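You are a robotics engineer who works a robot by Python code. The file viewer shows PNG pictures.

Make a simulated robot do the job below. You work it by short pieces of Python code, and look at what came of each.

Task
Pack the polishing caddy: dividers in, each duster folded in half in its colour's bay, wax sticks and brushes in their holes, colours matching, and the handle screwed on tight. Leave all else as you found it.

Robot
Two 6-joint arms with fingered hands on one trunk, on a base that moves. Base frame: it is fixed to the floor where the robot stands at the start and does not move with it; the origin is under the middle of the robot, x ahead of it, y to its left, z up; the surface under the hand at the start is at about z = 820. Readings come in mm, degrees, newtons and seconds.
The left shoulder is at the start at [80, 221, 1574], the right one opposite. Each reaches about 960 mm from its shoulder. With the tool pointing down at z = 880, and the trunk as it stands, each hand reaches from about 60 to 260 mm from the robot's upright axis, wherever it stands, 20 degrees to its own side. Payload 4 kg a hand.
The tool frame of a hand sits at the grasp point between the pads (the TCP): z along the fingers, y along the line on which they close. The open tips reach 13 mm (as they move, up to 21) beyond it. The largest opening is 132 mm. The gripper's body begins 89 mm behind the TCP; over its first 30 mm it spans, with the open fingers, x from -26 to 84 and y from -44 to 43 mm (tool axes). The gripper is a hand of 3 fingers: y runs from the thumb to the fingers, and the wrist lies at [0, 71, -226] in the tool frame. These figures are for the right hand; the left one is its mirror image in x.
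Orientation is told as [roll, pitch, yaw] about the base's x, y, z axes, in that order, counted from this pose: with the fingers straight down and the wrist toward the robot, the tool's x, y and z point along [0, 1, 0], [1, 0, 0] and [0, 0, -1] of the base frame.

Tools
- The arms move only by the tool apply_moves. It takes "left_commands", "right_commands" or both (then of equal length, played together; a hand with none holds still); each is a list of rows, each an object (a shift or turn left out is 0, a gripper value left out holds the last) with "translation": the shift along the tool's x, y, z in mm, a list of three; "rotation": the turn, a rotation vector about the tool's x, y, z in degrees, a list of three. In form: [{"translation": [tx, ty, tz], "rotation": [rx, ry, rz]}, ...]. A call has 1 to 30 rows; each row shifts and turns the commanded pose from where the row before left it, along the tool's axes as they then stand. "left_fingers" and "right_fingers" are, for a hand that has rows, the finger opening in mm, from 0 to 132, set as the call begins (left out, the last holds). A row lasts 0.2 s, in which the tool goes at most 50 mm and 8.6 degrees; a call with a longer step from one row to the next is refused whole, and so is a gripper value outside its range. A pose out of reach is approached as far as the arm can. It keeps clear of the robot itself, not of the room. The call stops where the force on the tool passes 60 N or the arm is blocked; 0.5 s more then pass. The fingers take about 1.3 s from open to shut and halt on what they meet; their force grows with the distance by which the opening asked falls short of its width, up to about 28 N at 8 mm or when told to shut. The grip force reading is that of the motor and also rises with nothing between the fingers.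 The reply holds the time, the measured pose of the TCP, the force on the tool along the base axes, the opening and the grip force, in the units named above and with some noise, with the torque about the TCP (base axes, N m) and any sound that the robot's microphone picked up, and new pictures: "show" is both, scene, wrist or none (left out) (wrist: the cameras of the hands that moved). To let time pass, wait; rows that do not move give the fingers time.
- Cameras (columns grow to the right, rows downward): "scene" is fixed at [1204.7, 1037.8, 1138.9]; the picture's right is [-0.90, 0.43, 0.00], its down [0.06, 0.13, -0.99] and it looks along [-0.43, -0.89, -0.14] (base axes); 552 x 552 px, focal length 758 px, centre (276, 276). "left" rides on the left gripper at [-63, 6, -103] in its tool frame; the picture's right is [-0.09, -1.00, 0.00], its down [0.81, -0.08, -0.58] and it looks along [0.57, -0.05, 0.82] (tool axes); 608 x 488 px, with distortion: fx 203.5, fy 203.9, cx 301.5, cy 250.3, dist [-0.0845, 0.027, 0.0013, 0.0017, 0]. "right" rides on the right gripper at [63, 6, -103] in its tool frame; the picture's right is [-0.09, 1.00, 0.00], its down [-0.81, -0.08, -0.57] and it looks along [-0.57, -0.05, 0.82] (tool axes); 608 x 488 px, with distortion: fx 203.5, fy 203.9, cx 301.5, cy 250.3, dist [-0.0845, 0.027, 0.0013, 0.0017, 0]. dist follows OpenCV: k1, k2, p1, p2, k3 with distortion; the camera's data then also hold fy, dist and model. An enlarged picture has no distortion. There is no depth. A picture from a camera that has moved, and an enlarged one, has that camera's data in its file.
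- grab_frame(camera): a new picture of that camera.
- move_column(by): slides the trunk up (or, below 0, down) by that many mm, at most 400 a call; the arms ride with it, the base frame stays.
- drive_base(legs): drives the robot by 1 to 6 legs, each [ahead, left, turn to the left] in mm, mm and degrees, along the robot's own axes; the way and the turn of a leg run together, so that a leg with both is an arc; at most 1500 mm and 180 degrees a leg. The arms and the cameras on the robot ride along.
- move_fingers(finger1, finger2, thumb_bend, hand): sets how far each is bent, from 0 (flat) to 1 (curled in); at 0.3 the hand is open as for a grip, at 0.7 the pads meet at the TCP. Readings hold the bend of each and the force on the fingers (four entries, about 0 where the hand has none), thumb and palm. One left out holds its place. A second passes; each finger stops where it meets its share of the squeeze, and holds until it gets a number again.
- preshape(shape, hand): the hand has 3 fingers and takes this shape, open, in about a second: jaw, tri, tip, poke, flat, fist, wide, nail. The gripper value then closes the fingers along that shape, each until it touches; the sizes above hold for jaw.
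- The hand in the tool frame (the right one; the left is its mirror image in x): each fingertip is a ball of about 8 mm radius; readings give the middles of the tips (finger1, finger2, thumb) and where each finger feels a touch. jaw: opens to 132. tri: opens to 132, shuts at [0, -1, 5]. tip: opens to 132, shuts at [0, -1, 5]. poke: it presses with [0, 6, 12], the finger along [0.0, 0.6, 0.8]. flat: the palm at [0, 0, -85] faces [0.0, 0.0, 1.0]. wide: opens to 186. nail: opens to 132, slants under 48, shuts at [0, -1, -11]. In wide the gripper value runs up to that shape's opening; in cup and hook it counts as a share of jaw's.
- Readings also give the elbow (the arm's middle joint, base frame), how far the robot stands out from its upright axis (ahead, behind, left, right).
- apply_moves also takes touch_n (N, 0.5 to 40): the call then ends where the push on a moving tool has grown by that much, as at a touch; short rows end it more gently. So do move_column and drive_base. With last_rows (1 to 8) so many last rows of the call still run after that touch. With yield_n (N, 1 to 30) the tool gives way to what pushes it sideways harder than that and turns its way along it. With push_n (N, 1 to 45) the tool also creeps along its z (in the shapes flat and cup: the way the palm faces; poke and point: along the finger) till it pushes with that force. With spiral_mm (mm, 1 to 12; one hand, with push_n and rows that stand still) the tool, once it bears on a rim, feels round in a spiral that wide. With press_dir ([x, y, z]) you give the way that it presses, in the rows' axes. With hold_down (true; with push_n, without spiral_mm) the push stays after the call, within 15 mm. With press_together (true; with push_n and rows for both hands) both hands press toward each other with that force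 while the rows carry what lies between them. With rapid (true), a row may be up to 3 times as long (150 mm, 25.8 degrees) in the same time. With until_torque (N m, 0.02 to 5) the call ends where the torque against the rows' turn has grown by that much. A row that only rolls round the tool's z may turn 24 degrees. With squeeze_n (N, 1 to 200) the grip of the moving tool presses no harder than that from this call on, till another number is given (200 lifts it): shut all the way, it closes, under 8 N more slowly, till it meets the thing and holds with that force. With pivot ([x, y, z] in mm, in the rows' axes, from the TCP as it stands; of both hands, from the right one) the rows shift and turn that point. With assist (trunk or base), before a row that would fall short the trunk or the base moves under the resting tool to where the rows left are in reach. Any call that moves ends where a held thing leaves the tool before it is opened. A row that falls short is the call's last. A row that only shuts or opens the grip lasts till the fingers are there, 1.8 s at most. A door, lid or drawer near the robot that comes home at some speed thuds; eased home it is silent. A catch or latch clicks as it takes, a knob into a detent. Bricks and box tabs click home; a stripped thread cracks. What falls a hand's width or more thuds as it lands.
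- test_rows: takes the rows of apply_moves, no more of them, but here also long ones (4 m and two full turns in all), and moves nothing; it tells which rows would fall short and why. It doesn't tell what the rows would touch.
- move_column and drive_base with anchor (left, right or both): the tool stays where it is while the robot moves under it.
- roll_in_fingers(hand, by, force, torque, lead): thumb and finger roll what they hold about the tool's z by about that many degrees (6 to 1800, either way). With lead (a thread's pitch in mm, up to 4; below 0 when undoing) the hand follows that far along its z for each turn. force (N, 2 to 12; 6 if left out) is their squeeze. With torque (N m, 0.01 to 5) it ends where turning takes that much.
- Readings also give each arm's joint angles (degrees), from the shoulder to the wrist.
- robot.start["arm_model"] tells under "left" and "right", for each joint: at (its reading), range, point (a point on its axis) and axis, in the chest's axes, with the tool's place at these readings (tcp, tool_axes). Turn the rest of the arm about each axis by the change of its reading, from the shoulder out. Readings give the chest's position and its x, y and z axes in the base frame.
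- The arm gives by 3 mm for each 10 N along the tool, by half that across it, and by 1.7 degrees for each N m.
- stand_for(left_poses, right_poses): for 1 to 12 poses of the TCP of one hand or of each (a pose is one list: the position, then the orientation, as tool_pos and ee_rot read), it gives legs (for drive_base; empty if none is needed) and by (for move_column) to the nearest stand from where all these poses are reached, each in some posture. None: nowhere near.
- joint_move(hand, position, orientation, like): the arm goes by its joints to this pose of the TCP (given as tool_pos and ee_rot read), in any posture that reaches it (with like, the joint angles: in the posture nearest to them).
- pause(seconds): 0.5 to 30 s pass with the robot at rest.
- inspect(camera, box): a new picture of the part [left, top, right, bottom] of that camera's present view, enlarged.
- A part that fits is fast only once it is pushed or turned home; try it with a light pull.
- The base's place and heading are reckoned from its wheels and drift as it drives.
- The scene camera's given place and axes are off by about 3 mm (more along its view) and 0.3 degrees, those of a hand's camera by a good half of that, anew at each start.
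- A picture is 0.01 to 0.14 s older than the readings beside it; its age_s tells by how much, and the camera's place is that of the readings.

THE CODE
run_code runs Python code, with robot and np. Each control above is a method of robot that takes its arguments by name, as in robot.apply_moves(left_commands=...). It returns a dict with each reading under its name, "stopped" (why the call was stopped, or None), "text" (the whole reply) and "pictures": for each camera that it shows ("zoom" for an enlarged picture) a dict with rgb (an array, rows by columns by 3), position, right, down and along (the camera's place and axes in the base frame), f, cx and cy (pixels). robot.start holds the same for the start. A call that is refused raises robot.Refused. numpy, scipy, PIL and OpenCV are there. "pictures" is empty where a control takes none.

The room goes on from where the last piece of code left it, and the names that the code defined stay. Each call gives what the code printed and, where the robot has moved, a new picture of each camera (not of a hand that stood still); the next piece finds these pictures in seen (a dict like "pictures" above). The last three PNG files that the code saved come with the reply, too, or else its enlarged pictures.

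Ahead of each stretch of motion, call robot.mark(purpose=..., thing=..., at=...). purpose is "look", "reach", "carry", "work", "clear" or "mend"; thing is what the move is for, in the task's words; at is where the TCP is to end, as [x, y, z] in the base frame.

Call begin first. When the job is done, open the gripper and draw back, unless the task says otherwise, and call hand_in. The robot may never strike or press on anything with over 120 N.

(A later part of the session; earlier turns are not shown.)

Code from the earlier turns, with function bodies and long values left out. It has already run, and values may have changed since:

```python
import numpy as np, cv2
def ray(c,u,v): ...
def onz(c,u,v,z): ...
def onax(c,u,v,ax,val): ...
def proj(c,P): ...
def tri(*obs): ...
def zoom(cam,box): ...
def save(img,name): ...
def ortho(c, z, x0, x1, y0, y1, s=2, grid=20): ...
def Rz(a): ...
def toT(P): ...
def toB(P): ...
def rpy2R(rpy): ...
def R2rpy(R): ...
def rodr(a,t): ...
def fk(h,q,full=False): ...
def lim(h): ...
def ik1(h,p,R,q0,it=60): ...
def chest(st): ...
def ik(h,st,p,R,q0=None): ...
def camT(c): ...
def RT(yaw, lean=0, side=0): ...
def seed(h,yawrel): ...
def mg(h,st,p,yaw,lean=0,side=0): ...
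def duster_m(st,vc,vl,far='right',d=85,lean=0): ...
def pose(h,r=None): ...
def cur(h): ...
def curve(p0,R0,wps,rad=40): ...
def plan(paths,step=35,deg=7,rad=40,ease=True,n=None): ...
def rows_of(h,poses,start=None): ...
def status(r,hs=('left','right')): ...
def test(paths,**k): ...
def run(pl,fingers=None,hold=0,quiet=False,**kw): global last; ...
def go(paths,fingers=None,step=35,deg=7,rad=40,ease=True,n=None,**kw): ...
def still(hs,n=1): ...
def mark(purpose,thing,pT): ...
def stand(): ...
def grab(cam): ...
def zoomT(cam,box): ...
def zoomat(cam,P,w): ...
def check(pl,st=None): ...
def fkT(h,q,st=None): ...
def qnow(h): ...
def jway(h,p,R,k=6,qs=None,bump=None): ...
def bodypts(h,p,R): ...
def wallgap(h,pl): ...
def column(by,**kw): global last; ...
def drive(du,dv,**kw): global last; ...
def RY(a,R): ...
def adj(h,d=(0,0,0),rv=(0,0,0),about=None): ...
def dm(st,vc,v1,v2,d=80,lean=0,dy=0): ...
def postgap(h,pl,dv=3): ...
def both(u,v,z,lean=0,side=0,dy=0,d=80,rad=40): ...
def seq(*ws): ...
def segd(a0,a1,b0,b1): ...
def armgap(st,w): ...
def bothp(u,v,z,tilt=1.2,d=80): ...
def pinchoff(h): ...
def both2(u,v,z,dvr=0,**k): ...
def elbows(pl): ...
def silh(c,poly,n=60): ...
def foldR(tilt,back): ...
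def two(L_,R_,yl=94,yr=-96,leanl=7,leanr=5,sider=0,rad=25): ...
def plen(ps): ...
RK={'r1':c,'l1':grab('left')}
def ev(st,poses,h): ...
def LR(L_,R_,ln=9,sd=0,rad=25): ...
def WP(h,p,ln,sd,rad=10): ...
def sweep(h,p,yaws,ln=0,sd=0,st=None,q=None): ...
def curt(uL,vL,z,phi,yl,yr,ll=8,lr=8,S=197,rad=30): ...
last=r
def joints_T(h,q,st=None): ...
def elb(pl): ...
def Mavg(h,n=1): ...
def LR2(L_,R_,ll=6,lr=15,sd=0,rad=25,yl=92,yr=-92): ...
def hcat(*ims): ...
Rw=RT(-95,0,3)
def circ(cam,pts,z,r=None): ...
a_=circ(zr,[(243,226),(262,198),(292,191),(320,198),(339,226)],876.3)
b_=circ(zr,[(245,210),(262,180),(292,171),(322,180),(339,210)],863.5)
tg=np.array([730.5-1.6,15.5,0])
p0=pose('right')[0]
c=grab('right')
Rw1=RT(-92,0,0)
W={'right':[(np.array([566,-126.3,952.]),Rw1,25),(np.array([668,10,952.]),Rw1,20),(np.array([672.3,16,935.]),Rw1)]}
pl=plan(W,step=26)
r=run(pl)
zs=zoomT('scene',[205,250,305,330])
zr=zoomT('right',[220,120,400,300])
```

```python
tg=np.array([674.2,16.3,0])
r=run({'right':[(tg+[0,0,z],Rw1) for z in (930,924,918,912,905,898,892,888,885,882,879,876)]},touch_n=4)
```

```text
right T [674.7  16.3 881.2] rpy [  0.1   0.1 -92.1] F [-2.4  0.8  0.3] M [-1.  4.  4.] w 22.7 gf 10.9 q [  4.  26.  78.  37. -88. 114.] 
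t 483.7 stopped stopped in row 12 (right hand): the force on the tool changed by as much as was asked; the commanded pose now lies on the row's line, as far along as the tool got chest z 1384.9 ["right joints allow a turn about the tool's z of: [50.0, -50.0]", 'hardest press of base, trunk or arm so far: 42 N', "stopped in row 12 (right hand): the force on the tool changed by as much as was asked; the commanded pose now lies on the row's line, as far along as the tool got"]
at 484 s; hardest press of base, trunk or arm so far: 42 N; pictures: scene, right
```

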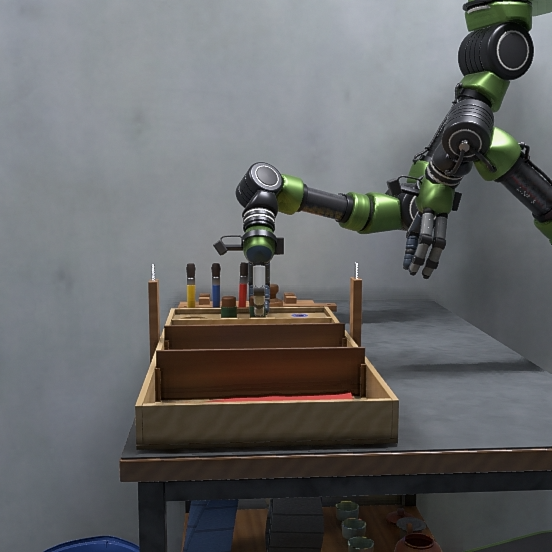

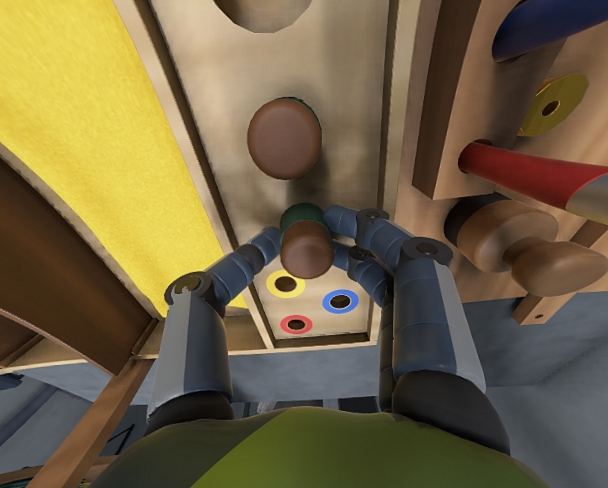

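```python
p0=pose('right')[0];Rb=RT(-92,1,0)
mark('clear','wax stick',p0+[0,0,50])
r=run(still(['right'],2),fingers={'right':40},quiet=True)
mark('reach','round brush',(642.5,-129.5,897))
W={'right':[(p0+[0,0,55],Rw1,15),(np.array([645,-25,940.]),Rb,30),(np.array([642.5,-129.5,940.]),Rb,14),(np.array([642.5,-129.5,924.]),Rb)]}
pl=plan(W,step=26);check(pl)
r=run(pl,fingers={'right':47})
c=grab('right');RK['r7']=c
save(ortho(c,900,590,700,-190,-70,5,10),'a.png')
```

```text
right [26, 24, 21, 18, 16, 14, 12, 10, 9, 8, 9] q end [  20.   17.   98.   42. -106.  109.]
right T [ 643.  -128.9  925.2] rpy [  0.7   0.1 -92.1] F [ 0.5 -0.1 -0.3] M [ 1. -2.  2.] w 47.3 gf 0.0 q [  20.   18.   97.   42. -106.  109.]  err [0.5 0.6 1.2] [ 0.1  0.3 -0.1]
t 487.7 stopped None chest z 1384.1 ["right joints allow a turn about the tool's z of: [70.0, -10.0]", 'hardest press of base, trunk or arm so far: 42 N']
at 488 s; hardest press of base, trunk or arm so far: 42 N; pictures: scene, right, a.png
```

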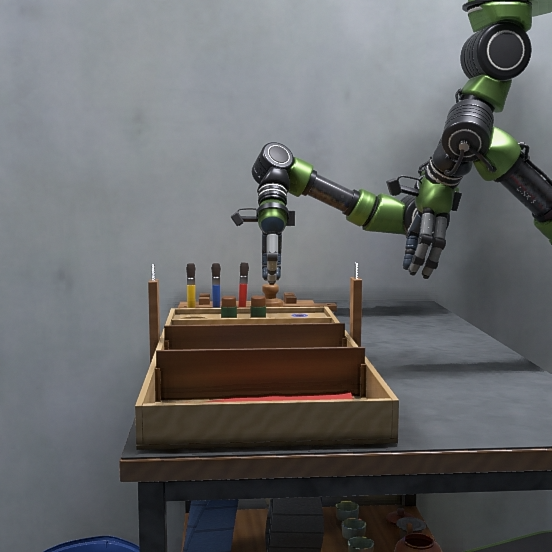

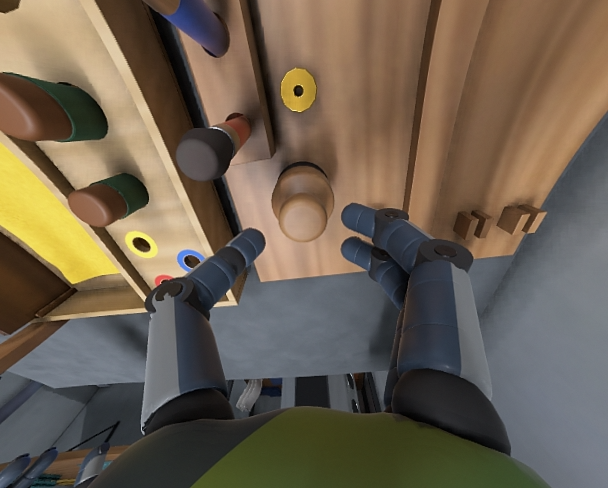

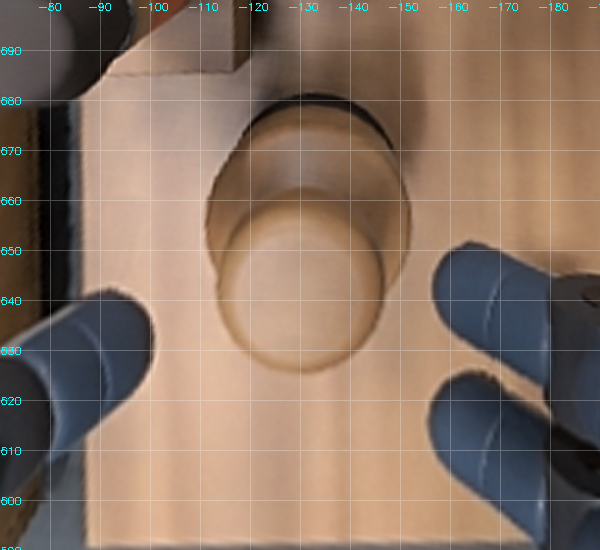

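```python
r=go({'right':[(np.array([642,-130,897.]),Rb)]},step=10,quiet=True)
r=run(still(['right'],3),fingers={'right':15},squeeze_n=14);print(r['right_fingertips'])
assert r['right_grip_width']>22
W={'right':[(np.array([642,-130,985.]),Rb,25),(np.array([645,-10,996.]),Rb,45),(np.array([794.5,16.5,996.]),Rb,20),(np.array([794.5,16.5,950.]),Rb)]}
pl=plan(W,step=28);check(pl)
q,e,m=ik('right',stand(),np.array([795,16.5,897.]),Rb,qnow('right'));print(e,m,q.round())
mark('carry','round brush',(795,16.5,897))
r=run(pl)
zs=zoomT('scene',[160,250,260,330]); save(zs['rgb'],'b.png')
zr=zoomT('right',[220,120,400,300]); save(zr['rgb'],'a.png')
```

```text
right T [ 642.1 -130.   897.6] rpy [  0.8   0.2 -92.1] F [ 0.  -0.1 -0.1] M [ 1. -1.  1.] w 28.0 gf 9.9 q [  20.   17.   94.   41. -103.  107.]  err [ 0.1 -0.   0.6] [ 0.2  0.2 -0.1]
t 490.3 stopped None chest z 1384.1 ["right joints allow a turn about the tool's z of: [70.0, -20.0]", 'hardest press of base, trunk or arm so far: 42 N']
[[12.2, 22.8, 4.3], [-11.1, 19.5, 4.3], [-0.5, -20.9, 3.0]]
right [11, 9, 6, 4, 4, 6, 8, 10, 12, 14, 16, 19, 22, 26, 29, 30] q end [  7.  48.  51.  38. -85. 108.]
0.0013684309604886104 37.21836383015591 [  7.  49.  40.  39. -78. 102.]
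right T [792.5  15.6 950.2] rpy [  0.7   0.1 -92.1] F [-0.2  0.2 -0.3] M [ 3. -1.  7.] w 27.6 gf 9.7 q [  7.  48.  51.  38. -86. 108.]  err [-2.  -0.9  0.2] [ 0.1  0.3 -0.1]
t 494.1 stopped None chest z 1384.9 ["right joints allow a turn about the tool's z of: [60.0, -30.0]", 'hardest press of base, trunk or arm so far: 42 N']
at 494 s; hardest press of base, trunk or arm so far: 42 N; pictures: scene, right, b.png, a.png
```

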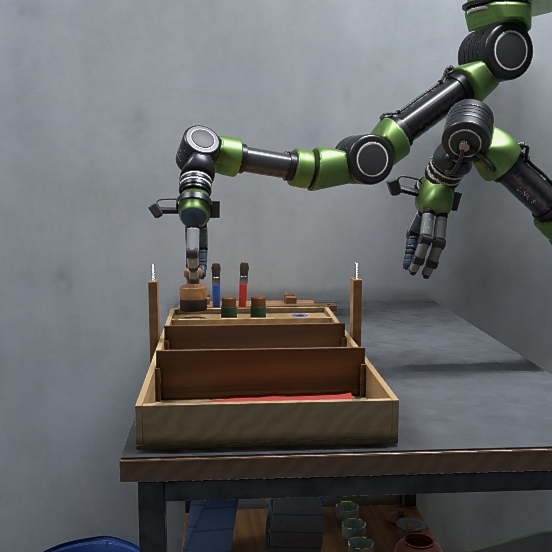

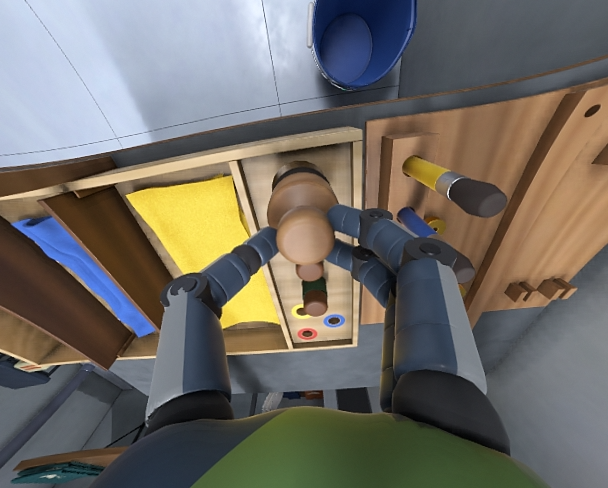

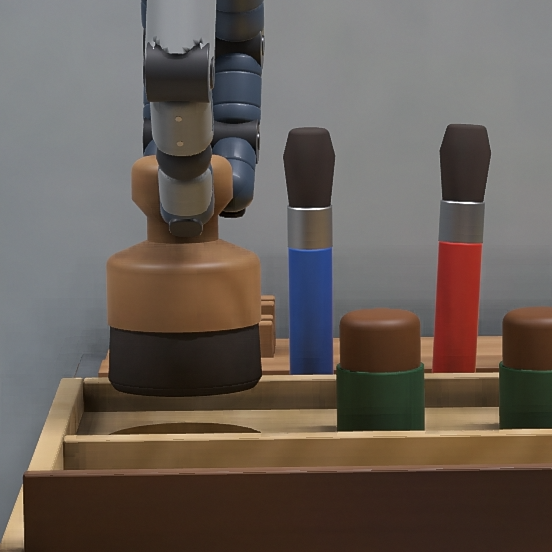

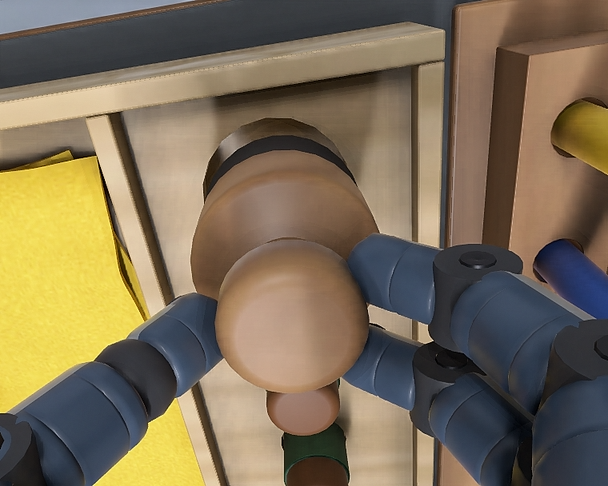

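```python
a_=circ(zr,[(209,182),(235,148),(283,136),(330,151),(355,182)],879,24.3);b_=circ(zr,[(203,188),(213,151),(240,124),(270,118),(305,124),(335,148)],863.5,26.8)
print(a_,b_,pose('right')[0])
d_=np.clip(b_-a_,-3,3);d_[0]*=0.5
tg=np.r_[cur('right')[0][:2]+d_,0];print(tg)
r=run({'right':[(tg+[0,0,z],Rb) for z in (945,939,933,927,920,913,907,903,900,897,894,891)]},touch_n=4)
```

```text
[795.6  16. ] [795.   18.2] [792.5  15.6 950.2]
[794.2  18.7   0. ]
right T [794.3  17.4 896.7] rpy [  0.7   0.1 -92.1] F [0.1 0.2 1.5] M [2. 4. 1.] w 27.7 gf 12.7 q [  7.  49.  40.  39. -78. 102.] 
t 497.5 stopped stopped in row 12 (right hand): the force on the tool changed by as much as was asked; the commanded pose now lies on the row's line, as far along as the tool got chest z 1384.8 ["right joints allow a turn about the tool's z of: [60.0, -10.0]", 'hardest press of base, trunk or arm so far: 42 N', "stopped in row 12 (right hand): the force on the tool changed by as much as was asked; the commanded pose now lies on the row's line, as far along as the tool got"]
at 498 s; hardest press of base, trunk or arm so far: 42 N; pictures: scene, right
```

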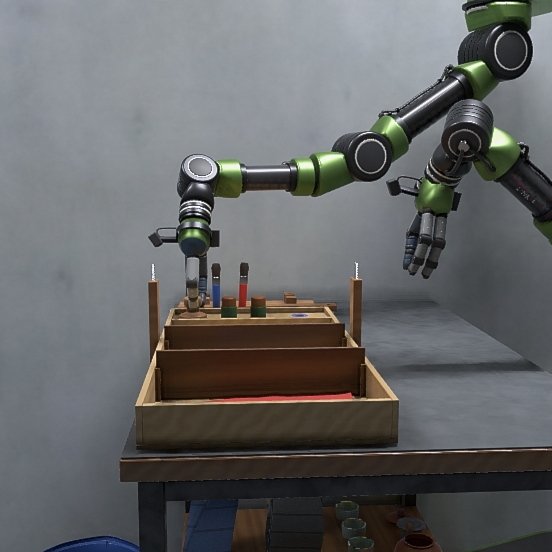

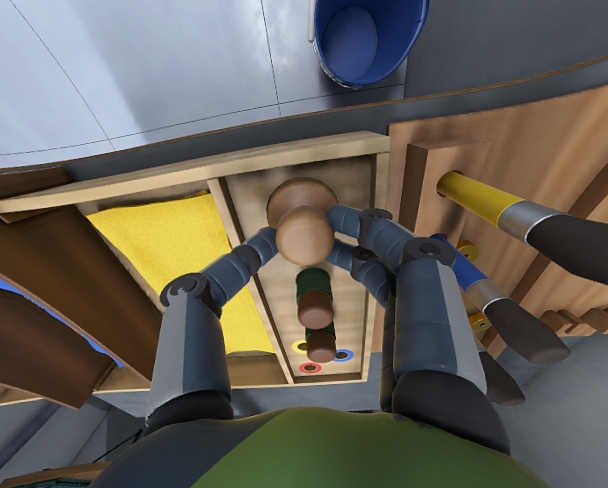

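```python
p0=pose('right')[0];Rs=RT(-91,1,0)
mark('clear','round brush',p0+[0,0,50])
r=run(still(['right'],2),fingers={'right':42},quiet=True)
mark('reach','yellow brush',(805,-88,922))
W={'right':[(p0+[0,0,45],Rb,15),(np.array([800,-20,982.]),Rs,25),(np.array([805,-88,980.]),Rs)]}
pl=plan(W,step=24);check(pl)
r=run(pl,fingers={'right':32})
c=grab('right');RK['r8']=c
zr=zoomT('right',[220,140,400,330]); save(zr['rgb'],'a.png')
zs=zoomT('scene',[170,235,270,325]); save(zs['rgb'],'b.png')
```

```text
right [36, 34, 30, 27, 24, 22, 20, 19, 19] q end [ 16.  47.  57.  40. -96. 103.]
right T [805.5 -88.2 980.3] rpy [  1.3   0.2 -91.1] F [-0.5 -0.9 -0.5] M [3. 1. 2.] w 31.3 gf 0.0 q [ 16.  47.  58.  40. -96. 104.]  err [ 0.5 -0.2  0.3] [ 0.2 -0.3 -0.1]
t 501.2 stopped None chest z 1384.9 ["right joints allow a turn about the tool's z of: [70.0, -50.0]", 'hardest press of base, trunk or arm so far: 42 N']
at 501 s; hardest press of base, trunk or arm so far: 42 N; pictures: scene, right, a.png, b.png
```

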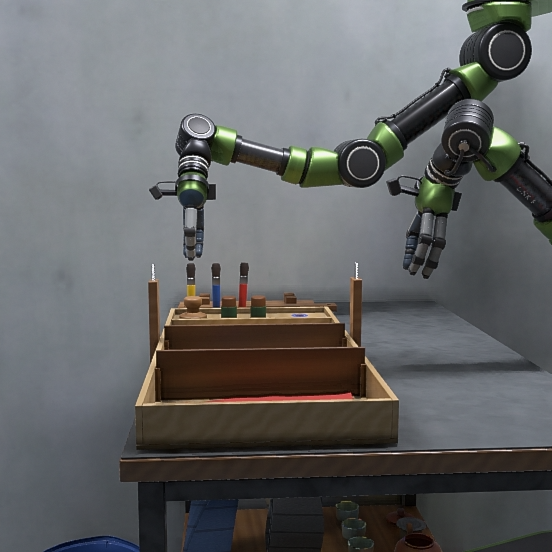

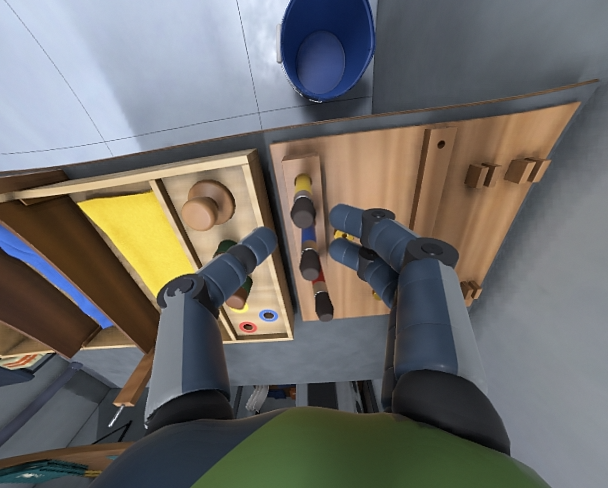

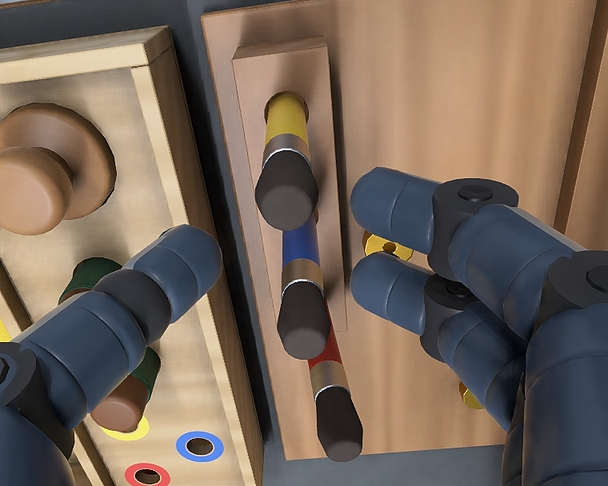

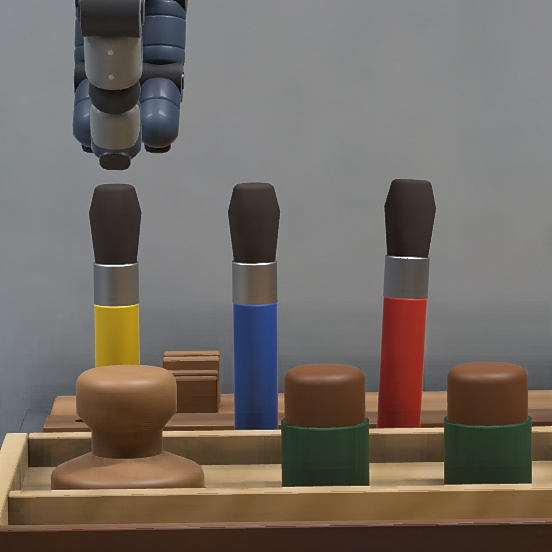

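```python
# scene offset from the hand's own tips
p,R=pose('right');tips=[p+R@np.array(t) for t in last['right_fingertips']]
print([np.round(proj(zs,t),1) for t in tips])
for nm,top,ts,fer,fs in (('yel',(288,207),(115,186),(286,170),(116,264)),('blue',(303,342),(254,184),(303,300),(254,262)),('red',(345,452),(411,181),(333,403),(407,256))):
    print(nm,tri((zr,*top),(zs,*ts)),tri((zr,*fer),(zs,*fs)))
for nm,px in (('yel',(288,207)),('blue',(303,342)),('red',(345,452))): print(nm,onz(zr,*px,954).round(1))
print('block hole yel',onz(zr,287,113,858).round(1),onz(zr,287,113,850).round(1))
print(tri((zr,288,207),(RK['r5'],205,203)),tri((zr,345,452),(RK['r5'],269,312)),tri((zr,345,452),(RK['r7'],199,163)))
```

```text
[array([ 73.8, 122.7]), array([140.1, 123. ]), array([101.2, 134.4])]
yel (array([802.9, -88.6, 954.1]), array([1.3, 1.3])) (array([803. , -88.1, 925.9]), array([1.4, 1.4]))
blue (array([752.9, -88.4, 954.2]), array([1.2, 1.2])) (array([752.2, -88.9, 926.6]), array([0.1, 0.1]))
red (array([695.3, -99.9, 954.1]), array([0.1, 0.1])) (array([696.4, -97.1, 927.7]), array([0.8, 0.8]))
yel [804.3 -88.5 954. ]
blue [754.3 -88.3 954. ]
red [695.3 -99.9 954. ]
block hole yel [804.4 -88.5 858. ] [802.3 -88.3 850. ]
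(array([804.7, -88.5, 955.5]), array([0.3, 0.3])) (array([697.5, -99.8, 956.4]), array([0.6, 0.6])) (array([ 695.5, -100.1,  954. ]), array([0.2, 0.2]))
at 501 s; hardest press of base, trunk or arm so far: 42 N; pictures: none, as the robot has not moved
```

```python
Rs=RT(-91,0,0)
r=go({'right':[(np.array([804.3,-88.8,921.]),Rs)]},step=14,quiet=True);print(pose('right')[0])
r=run(still(['right'],3),fingers={'right':0},squeeze_n=10);print(r['right_fingertips'])
assert r['right_grip_width']>3
W={'right':[(np.array([804.3,-88.8,1000.]),Rs,25),(np.array([785,-45,1012.]),Rs,35),(np.array([622,35,1012.]),Rs,20),(np.array([622,35,972.]),Rs)]}
pl=plan(W,step=28);check(pl)
mark('carry','yellow brush',(622,36,921))
r=run(pl)
zs=zoomT('scene',[245,240,335,330]); save(zs['rgb'],'b.png')
zr=zoomT('right',[250,140,370,270]); save(zr['rgb'],'a.png')
```

```text
[804.8 -88.6 920.1]
right T [804.8 -88.6 920.1] rpy [  0.    0.2 -90.6] F [-0.3 -0.1  0.2] M [-1. -0. -1.] w 9.1 gf 6.8 q [ 16.  47.  47.  40. -90.  98.]  err [ 0.5  0.2 -0.9] [ 0.2 -0.   0.4]
t 504.8 stopped None chest z 1384.9 ["right joints allow a turn about the tool's z of: [70.0, -20.0]", 'hardest press of base, trunk or arm so far: 42 N']
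[[11.9, 12.4, 5.0], [-12.3, 6.6, 4.6], [0.4, -11.7, 2.7]]
right [24, 22, 19, 16, 16, 15, 13, 12, 11, 11, 10, 11, 14, 15] q end [   0.   23.   98.   37. -100.  126.]
right T [620.9  34.6 970.1] rpy [  0.    0.2 -90.6] F [-0.3  1.1 -0.8] M [ 3. -1.  0.] w 8.1 gf 6.8 q [   0.   23.   98.   37. -100.  126.]  err [-1.1 -0.4 -1.9] [ 0.2 -0.   0.4]
t 508.1 stopped None chest z 1385.4 ["right joints allow a turn about the tool's z of: [50.0, -30.0]", 'hardest press of base, trunk or arm so far: 42 N']
at 508 s; hardest press of base, trunk or arm so far: 42 N; pictures: scene, right, b.png, a.png
```

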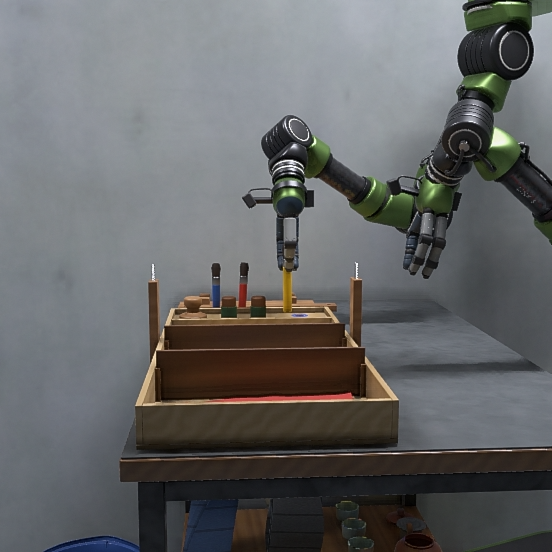

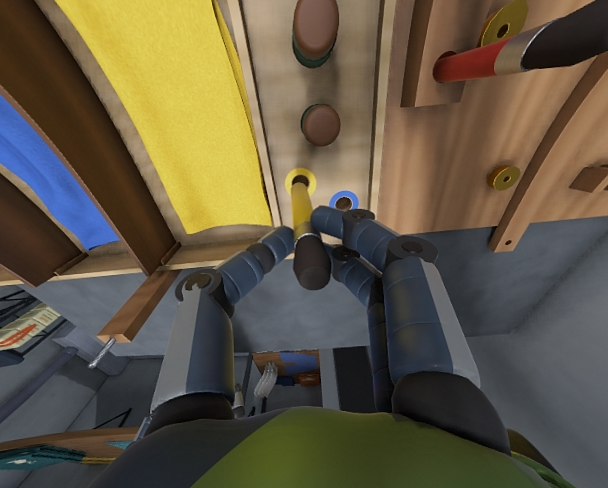

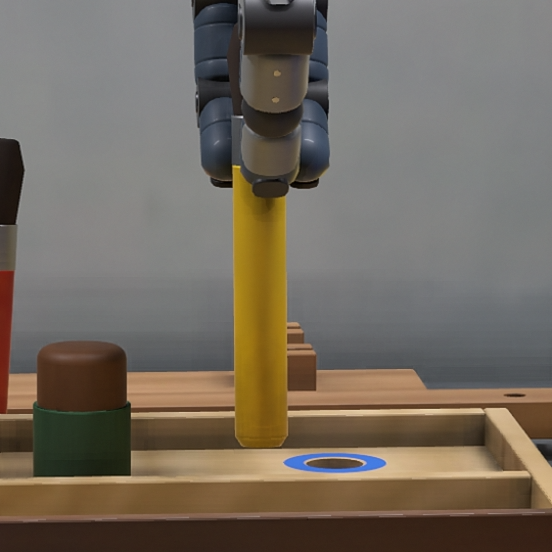

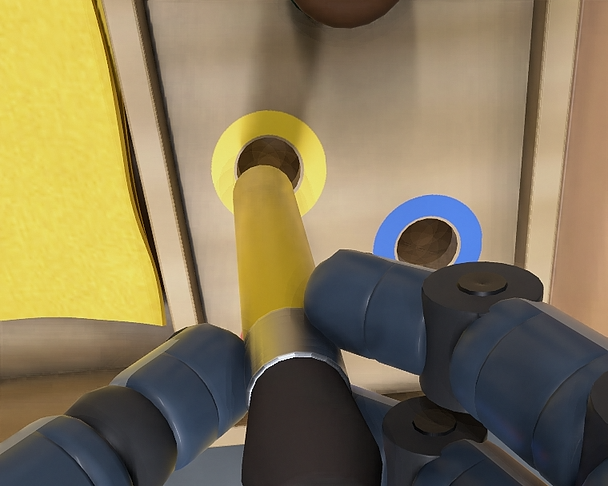

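```python
bl=tri((zr,428,243),(zs,335,463));print('blue',bl,onz(zr,428,243,863.5))
hy=onz(zr,269,164.5,bl[0][2]);print('hole',hy)
tip=tri((zr,263,192),(zs,261.5,436));print('tip',tip,circ(zr,[(234,190),(243,173),(263,166),(282,173),(292,190)],tip[0][2],7.2))
print('tip u by scene rel. to blue', onax(zs,261.5,436,1,tip[0][1]) ,onax(zs,335,463,1,bl[0][1]))
```

```text
blue (array([593.1,  -7.8, 863.1]), array([0.2, 0.2])) [593.4  -7.7 863.5]
hole [621.1  36.9 863.1]
tip (array([619.6,  38.5, 880.8]), array([0.2, 0.2])) [619.1  38.6]
tip u by scene rel. to blue [619.9  38.5 880.7] [593.   -7.8 863.2]
at 508 s; hardest press of base, trunk or arm so far: 42 N; pictures: none, as the robot has not moved
```

```python
def insert(tg,R,z0,z1,dv=(0,0),touch=3.5):
    zz=[z0-3,z0-7,z0-11,z0-15,z0-19,z0-25,z0-32]+list(np.arange(z0-38,z1-7,-3.))
    rows=[(np.array([tg[0]+dv[0]*np.clip((z0-15-z)/35,0,1),tg[1]+dv[1]*np.clip((z0-15-z)/35,0,1),z]),R) for z in zz]
    return run({'right':rows},touch_n=touch)
tg=cur('right')[0][:2]+[1.4,-1.6]
r=insert(tg,Rs,971,920,dv=(0,1.2))
```

```text
right T [623.8  35.2 919.4] rpy [ -0.1   0.2 -90.6] F [-1.7 -0.1  1.2] M [4. 3. 3.] w 7.7 gf 8.5 q [  0.  21.  92.  37. -94. 121.] 
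t 511.8 stopped stopped in row 14 (right hand): the force on the tool changed by as much as was asked; the commanded pose now lies on the row's line, as far along as the tool got chest z 1385.3 ["right joints allow a turn about the tool's z of: [50.0, -40.0]", 'hardest press of base, trunk or arm so far: 42 N', "stopped in row 14 (right hand): the force on the tool changed by as much as was asked; the commanded pose now lies on the row's line, as far along as the tool got"]
at 512 s; hardest press of base, trunk or arm so far: 42 N; pictures: scene, right
```

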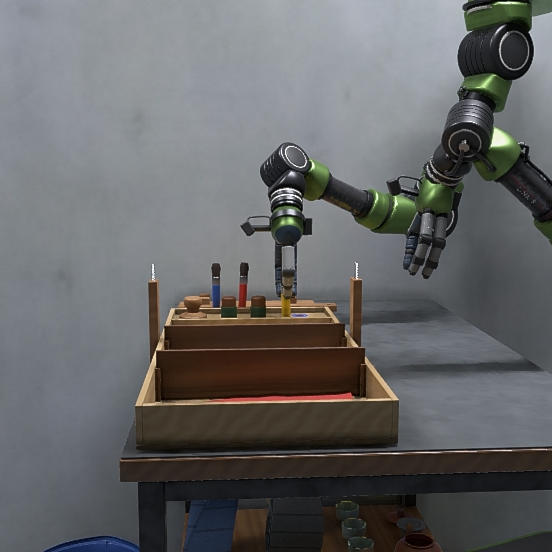

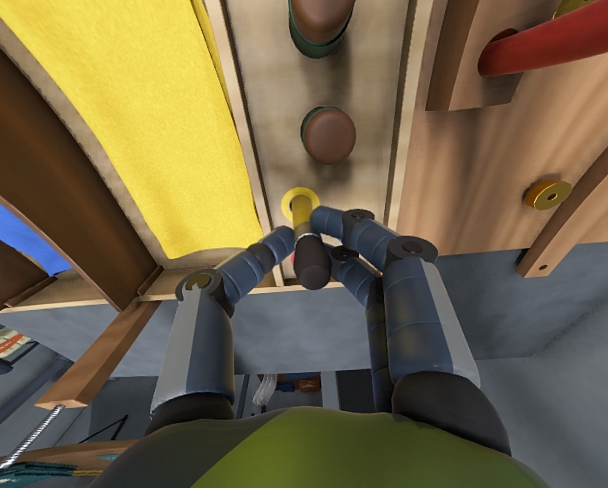

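```python
p0=pose('right')[0];Rr=RT(-91,1.5,5)
mark('clear','yellow brush',p0+[0,0,60])
r=run(still(['right'],2),fingers={'right':32},quiet=True)
mark('reach','red brush',(697.5,-96,921))
W={'right':[(p0+[0,0,64],Rs,14),(np.array([695.5,-101.5,980.]),Rr)]}
pl=plan(W,step=24);check(pl)
r=run(pl)
c=grab('right');RK['r9']=c
zr=zoomT('right',[240,140,380,280]); save(zr['rgb'],'a.png')
zs=zoomT('scene',[205,235,305,325]); save(zs['rgb'],'b.png')
```

```text
right [20, 18, 15, 13, 12, 12, 11, 10, 10, 9, 9] q end [  19.   27.   90.   47. -106.  112.]
right T [ 694.  -103.1  982. ] rpy [  1.5   4.6 -91. ] F [ 0.2  0.1 -0.5] M [ 1. -1. -4.] w 32.3 gf 0.0 q [  19.   28.   91.   47. -106.  112.]  err [-1.5 -1.6  2. ] [-0.4 -0.1 -0. ]
t 515.8 stopped None chest z 1384.5 ["right joints allow a turn about the tool's z of: [60.0, -10.0]", 'hardest press of base, trunk or arm so far: 42 N']
at 516 s; hardest press of base, trunk or arm so far: 42 N; pictures: scene, right, a.png, b.png
```

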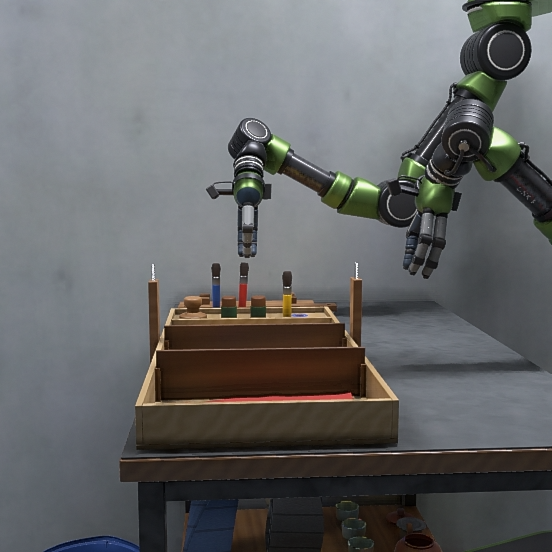

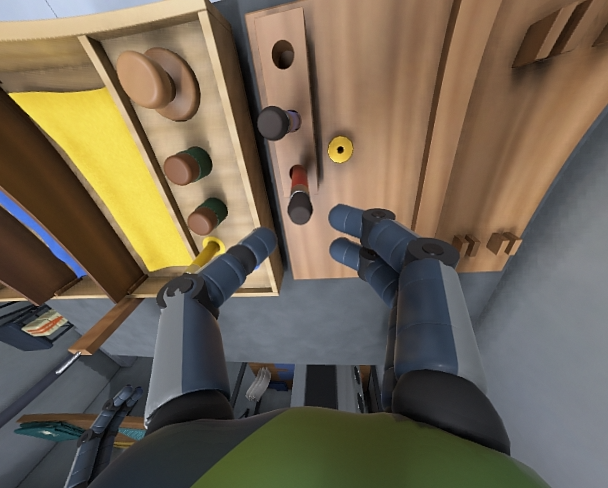

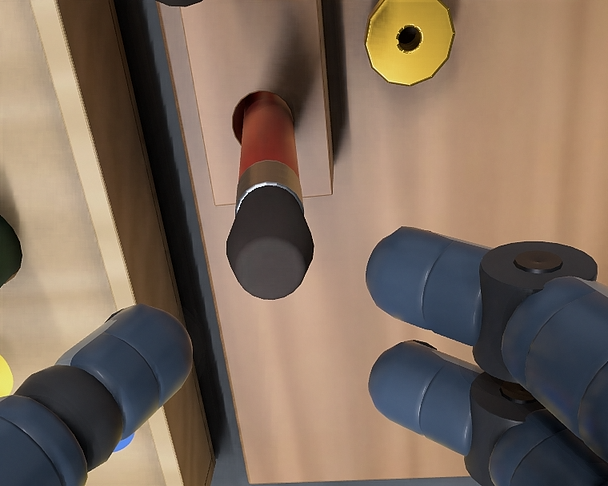

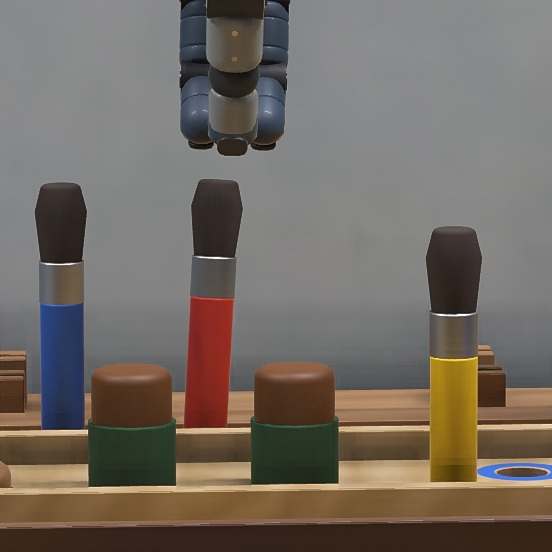

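```python
top=onz(zr,269,265,954);fer=onz(zr,269,215,925.5);base=onz(zr,266,117,858)
print(top,fer,base)
axv=(base-top)/np.linalg.norm(base-top);print(np.degrees(axv[:2]))
Rr=RT(-91,2,5)
g=fer+(base-fer)*(925.5-921)/(925.5-858);print(g)
r=go({'right':[(np.array([g[0]-1.0,g[1]-3,955.]),Rr,10),(g+[-0.8,-0.6,0],Rr)]},step=14,quiet=True);print(pose('right')[0])
r=run(still(['right'],3),fingers={'right':0},squeeze_n=10);print(r['right_fingertips'])
assert r['right_grip_width']>3
p0=cur('right')[0]
W={'right':[(p0-Rr[:,2]*45,Rr,20),(np.array([680,-85,990.]),RT(-91,2,3),30),(np.array([580,-20,990.]),RT(-91,1,1),35),(np.array([565.5,34,990.]),Rs,12),(np.array([565.5,35,972.]),Rs)]}
pl=plan(W,step=26);check(pl);elb(pl)
```

```text
[698.2 -99.  954. ] [698.6 -96.4 925.5] [706.3 -90.2 858. ]
[4.8 5.2]
[699.1 -96.  921. ]
[696.8 -98.2 922.4]
right T [696.7 -97.7 922.3] rpy [  2.    4.6 -91. ] F [0.1 1.3 0.4] M [ 3.  1. -1.] w 8.1 gf 9.9 q [ 18.  25.  85.  45. -99. 106.]  err [-1.6 -1.1  1.3] [-0.4 -0.1 -0. ]
t 519.5 stopped None chest z 1384.5 ["right joints allow a turn about the tool's z of: [60.0, -30.0]", 'hardest press of base, trunk or arm so far: 42 N']
[[11.4, 11.8, 5.0], [-12.4, 2.8, 3.5], [-0.6, -13.3, 3.8]]
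right [15, 13, 11, 9, 8, 8, 8, 8, 8, 9, 10, 12, 13] q end [  -3.   16.  109.   36. -102.  131.]
right elbow v [-207, -207, -206, -200, -194, -190, -186, -183, -178, -171, -163, -160, -161]
at 520 s; hardest press of base, trunk or arm so far: 42 N; pictures: scene, right
```

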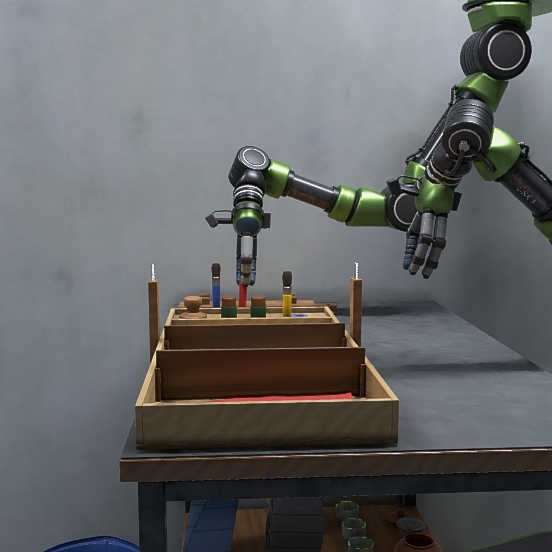

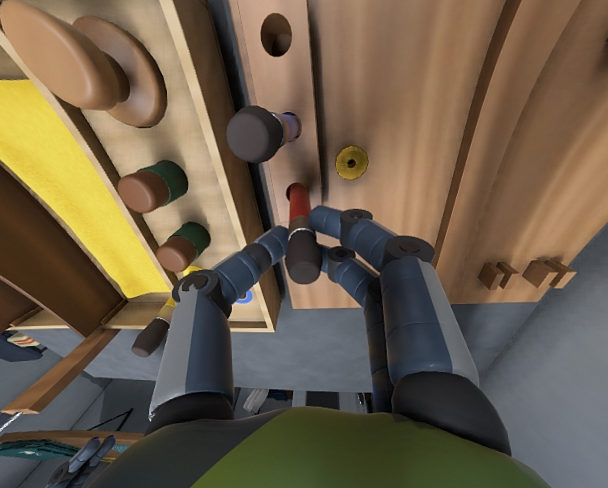

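```python
mark('carry','red brush',(565,36,921))
r=run(pl)
zs=zoomT('scene',[270,240,360,330]); save(zs['rgb'],'b.png')
zr=zoomT('right',[250,130,370,260]); save(zr['rgb'],'a.png')
```

```text
right T [563.8  35.7 972. ] rpy [  0.3  -0.2 -91.2] F [ 0.6 -0.3 -0.2] M [-5.  2. -2.] w 8.0 gf 4.5 q [  -3.   16.  109.   36. -102.  131.]  err [-1.7  0.7  0. ] [-0.2 -0.3 -0.2]
t 522.6 stopped None chest z 1385.7 ["right joints allow a turn about the tool's z of: [40.0, -20.0]", 'hardest press of base, trunk or arm so far: 42 N']
at 523 s; hardest press of base, trunk or arm so far: 42 N; pictures: scene, right, b.png, a.png
```

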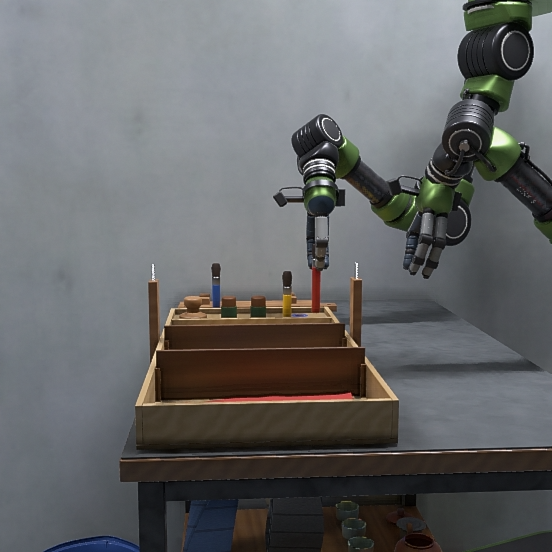

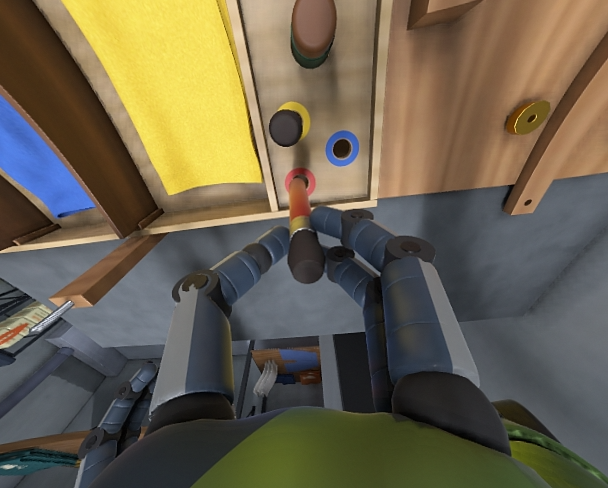

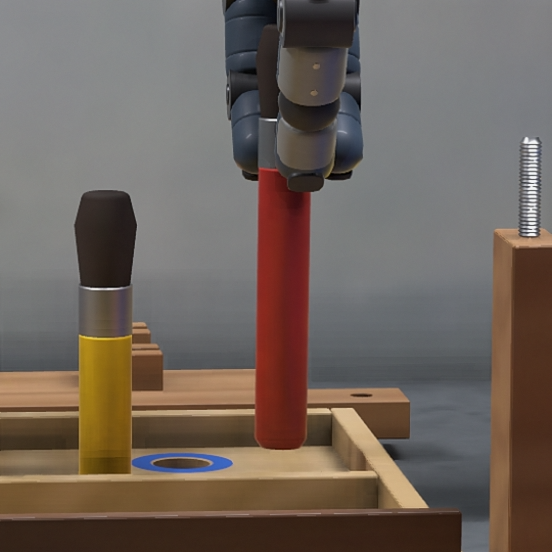

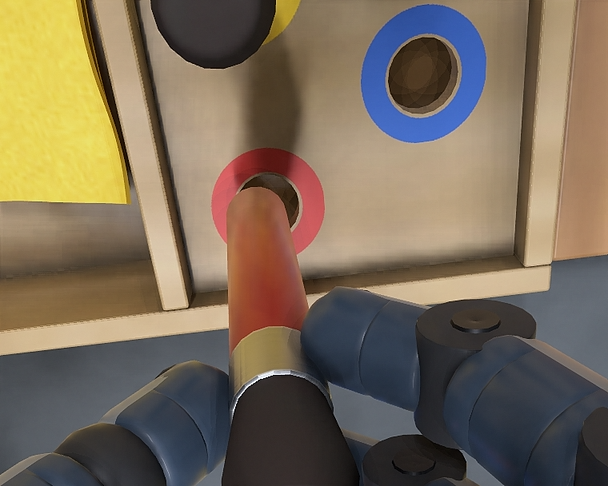

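```python
bl=tri((zr,423,75),(zs,182,463));print('blue',bl)
hy=onz(zr,269,202,863.3);print('hole',hy)
tip=tri((zr,257,214),(zs,280,438));print('tip',tip,circ(zr,[(228,212),(238,194),(257,186),(276,194),(287,212)],tip[0][2],7.2))
d_=hy[:2]-tip[0][:2];print(d_,pose('right')[0])
assert np.linalg.norm(d_)<7
tg=cur('right')[0][:2]+d_
r=insert(tg,Rs,972,921,dv=(0.3,1.2))
```

```text
blue (array([593.1,  -8.5, 863. ]), array([0.3, 0.3]))
hole [565.9  34.8 863.3]
tip (array([567.8,  37.8, 879.3]), array([0., 0.])) [567.8  37.7]
[-1.9 -3. ] [563.8  35.7 972. ]
right T [562.5  32.7 921.6] rpy [  0.3  -0.1 -91.2] F [-0.5  0.8  0.8] M [-2.  0. -2.] w 7.7 gf 6.6 q [ -3.  13. 104.  35. -96. 126.] 
t 526.2 stopped stopped in row 14 (right hand): the force on the tool changed by as much as was asked; the commanded pose now lies on the row's line, as far along as the tool got chest z 1385.6 ["right joints allow a turn about the tool's z of: [40.0, -30.0]", 'hardest press of base, trunk or arm so far: 42 N', "stopped in row 14 (right hand): the force on the tool changed by as much as was asked; the commanded pose now lies on the row's line, as far along as the tool got"]
at 526 s; hardest press of base, trunk or arm so far: 42 N; pictures: scene, right
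```

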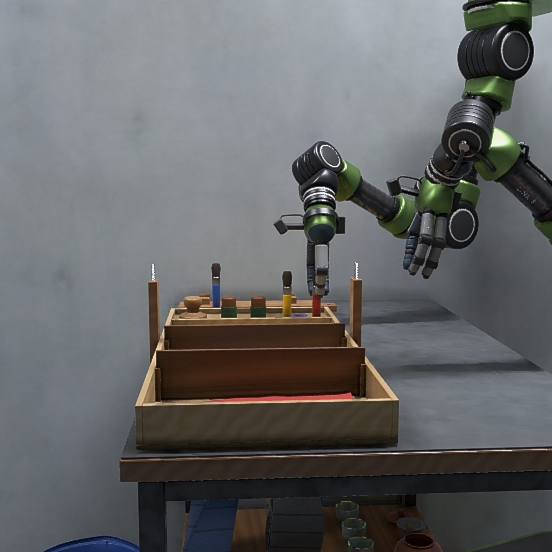

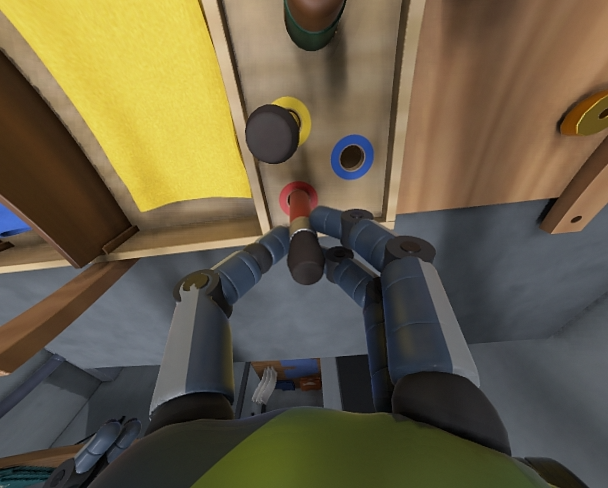

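```python
p0=pose('right')[0]
mark('clear','red brush',p0+[0,0,60])
r=run(still(['right'],2),fingers={'right':32},quiet=True)
mark('reach','blue brush',(755.5,-88.6,921))
W={'right':[(p0+[0,0,64],Rs,14),(np.array([755.5,-88.6,985.]),Rs,14),(np.array([755.5,-88.6,965.]),Rs)]}
pl=plan(W,step=28);check(pl)
r=run(pl,quiet=True)
e_=pose('right')[0]-np.array([755.5,-88.6,965.]);print(e_)
c=grab('right');RK['r10']=c
save(ortho(c,954,730,780,-115,-65,8,5),'c.png')
```

```text
right [18, 16, 12, 11, 10, 10, 10, 10, 10, 11, 12, 14, 15] q end [  16.   38.   71.   40. -100.  108.]
[ 0.9 -0.7  0.4]
at 531 s; hardest press of base, trunk or arm so far: 42 N; pictures: scene, right, c.png
```

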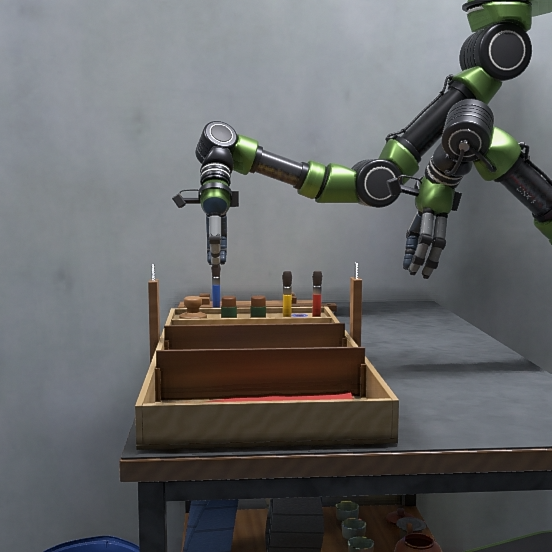

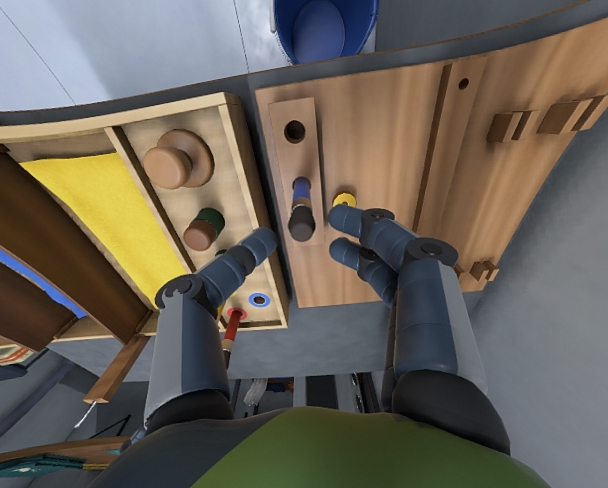

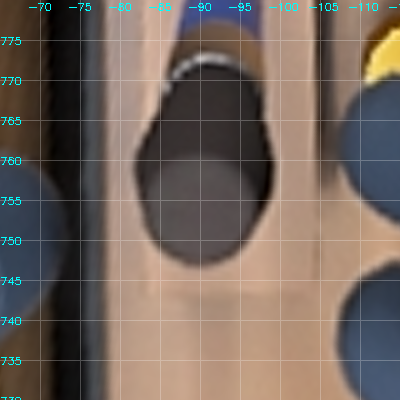

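```python
r=go({'right':[(np.array([754.5,-89.3,923.]),Rs)]},step=12,quiet=True);print(pose('right')[0])
r=run(still(['right'],3),fingers={'right':0},squeeze_n=10);print(r['right_fingertips'])
assert r['right_grip_width']>3
W={'right':[(np.array([754.5,-89.3,992.]),Rs,25),(np.array([640,-50,992.]),Rs,40),(np.array([593,-10,990.]),Rs,12),(np.array([593,-10,974.]),Rs)]}
pl=plan(W,step=26);check(pl)
mark('carry','blue brush',(593,-9,922))
r=run(pl)
zs=zoomT('scene',[255,240,345,330]); save(zs['rgb'],'b.png')
zr=zoomT('right',[250,130,370,260]); save(zr['rgb'],'a.png')
```

```text
[755.5 -89.6 923.3]
right T [755.8 -89.7 923.2] rpy [ -0.1  -0.1 -91.2] F [0.3 0.4 0.2] M [ 1. -2.  1.] w 9.7 gf 6.6 q [ 16.  37.  67.  40. -96. 104.]  err [ 1.3 -0.4  0.2] [-0.1  0.1 -0.2]
t 534.1 stopped None chest z 1383.8 ["right joints allow a turn about the tool's z of: [70.0, -40.0]", 'hardest press of base, trunk or arm so far: 42 N']
[[12.6, 11.6, 5.3], [-11.6, 7.8, 5.1], [-0.3, -14.9, 3.5]]
right [18, 16, 13, 10, 9, 8, 7, 7, 7, 8, 9, 10] q end [   4.   17.  107.   39. -105.  126.]
right T [593.4 -11.6 974.5] rpy [ -0.1  -0.1 -91.2] F [ 0.7  0.1 -0.3] M [-0. -2. -3.] w 9.3 gf 6.8 q [   4.   18.  107.   39. -105.  126.]  err [ 0.4 -1.6  0.5] [-0.1  0.1 -0.2]
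t 537.0 stopped None chest z 1383.8 ["right joints allow a turn about the tool's z of: [50.0, -20.0]", 'hardest press of base, trunk or arm so far: 42 N']
at 537 s; hardest press of base, trunk or arm so far: 42 N; pictures: scene, right, b.png, a.png
```

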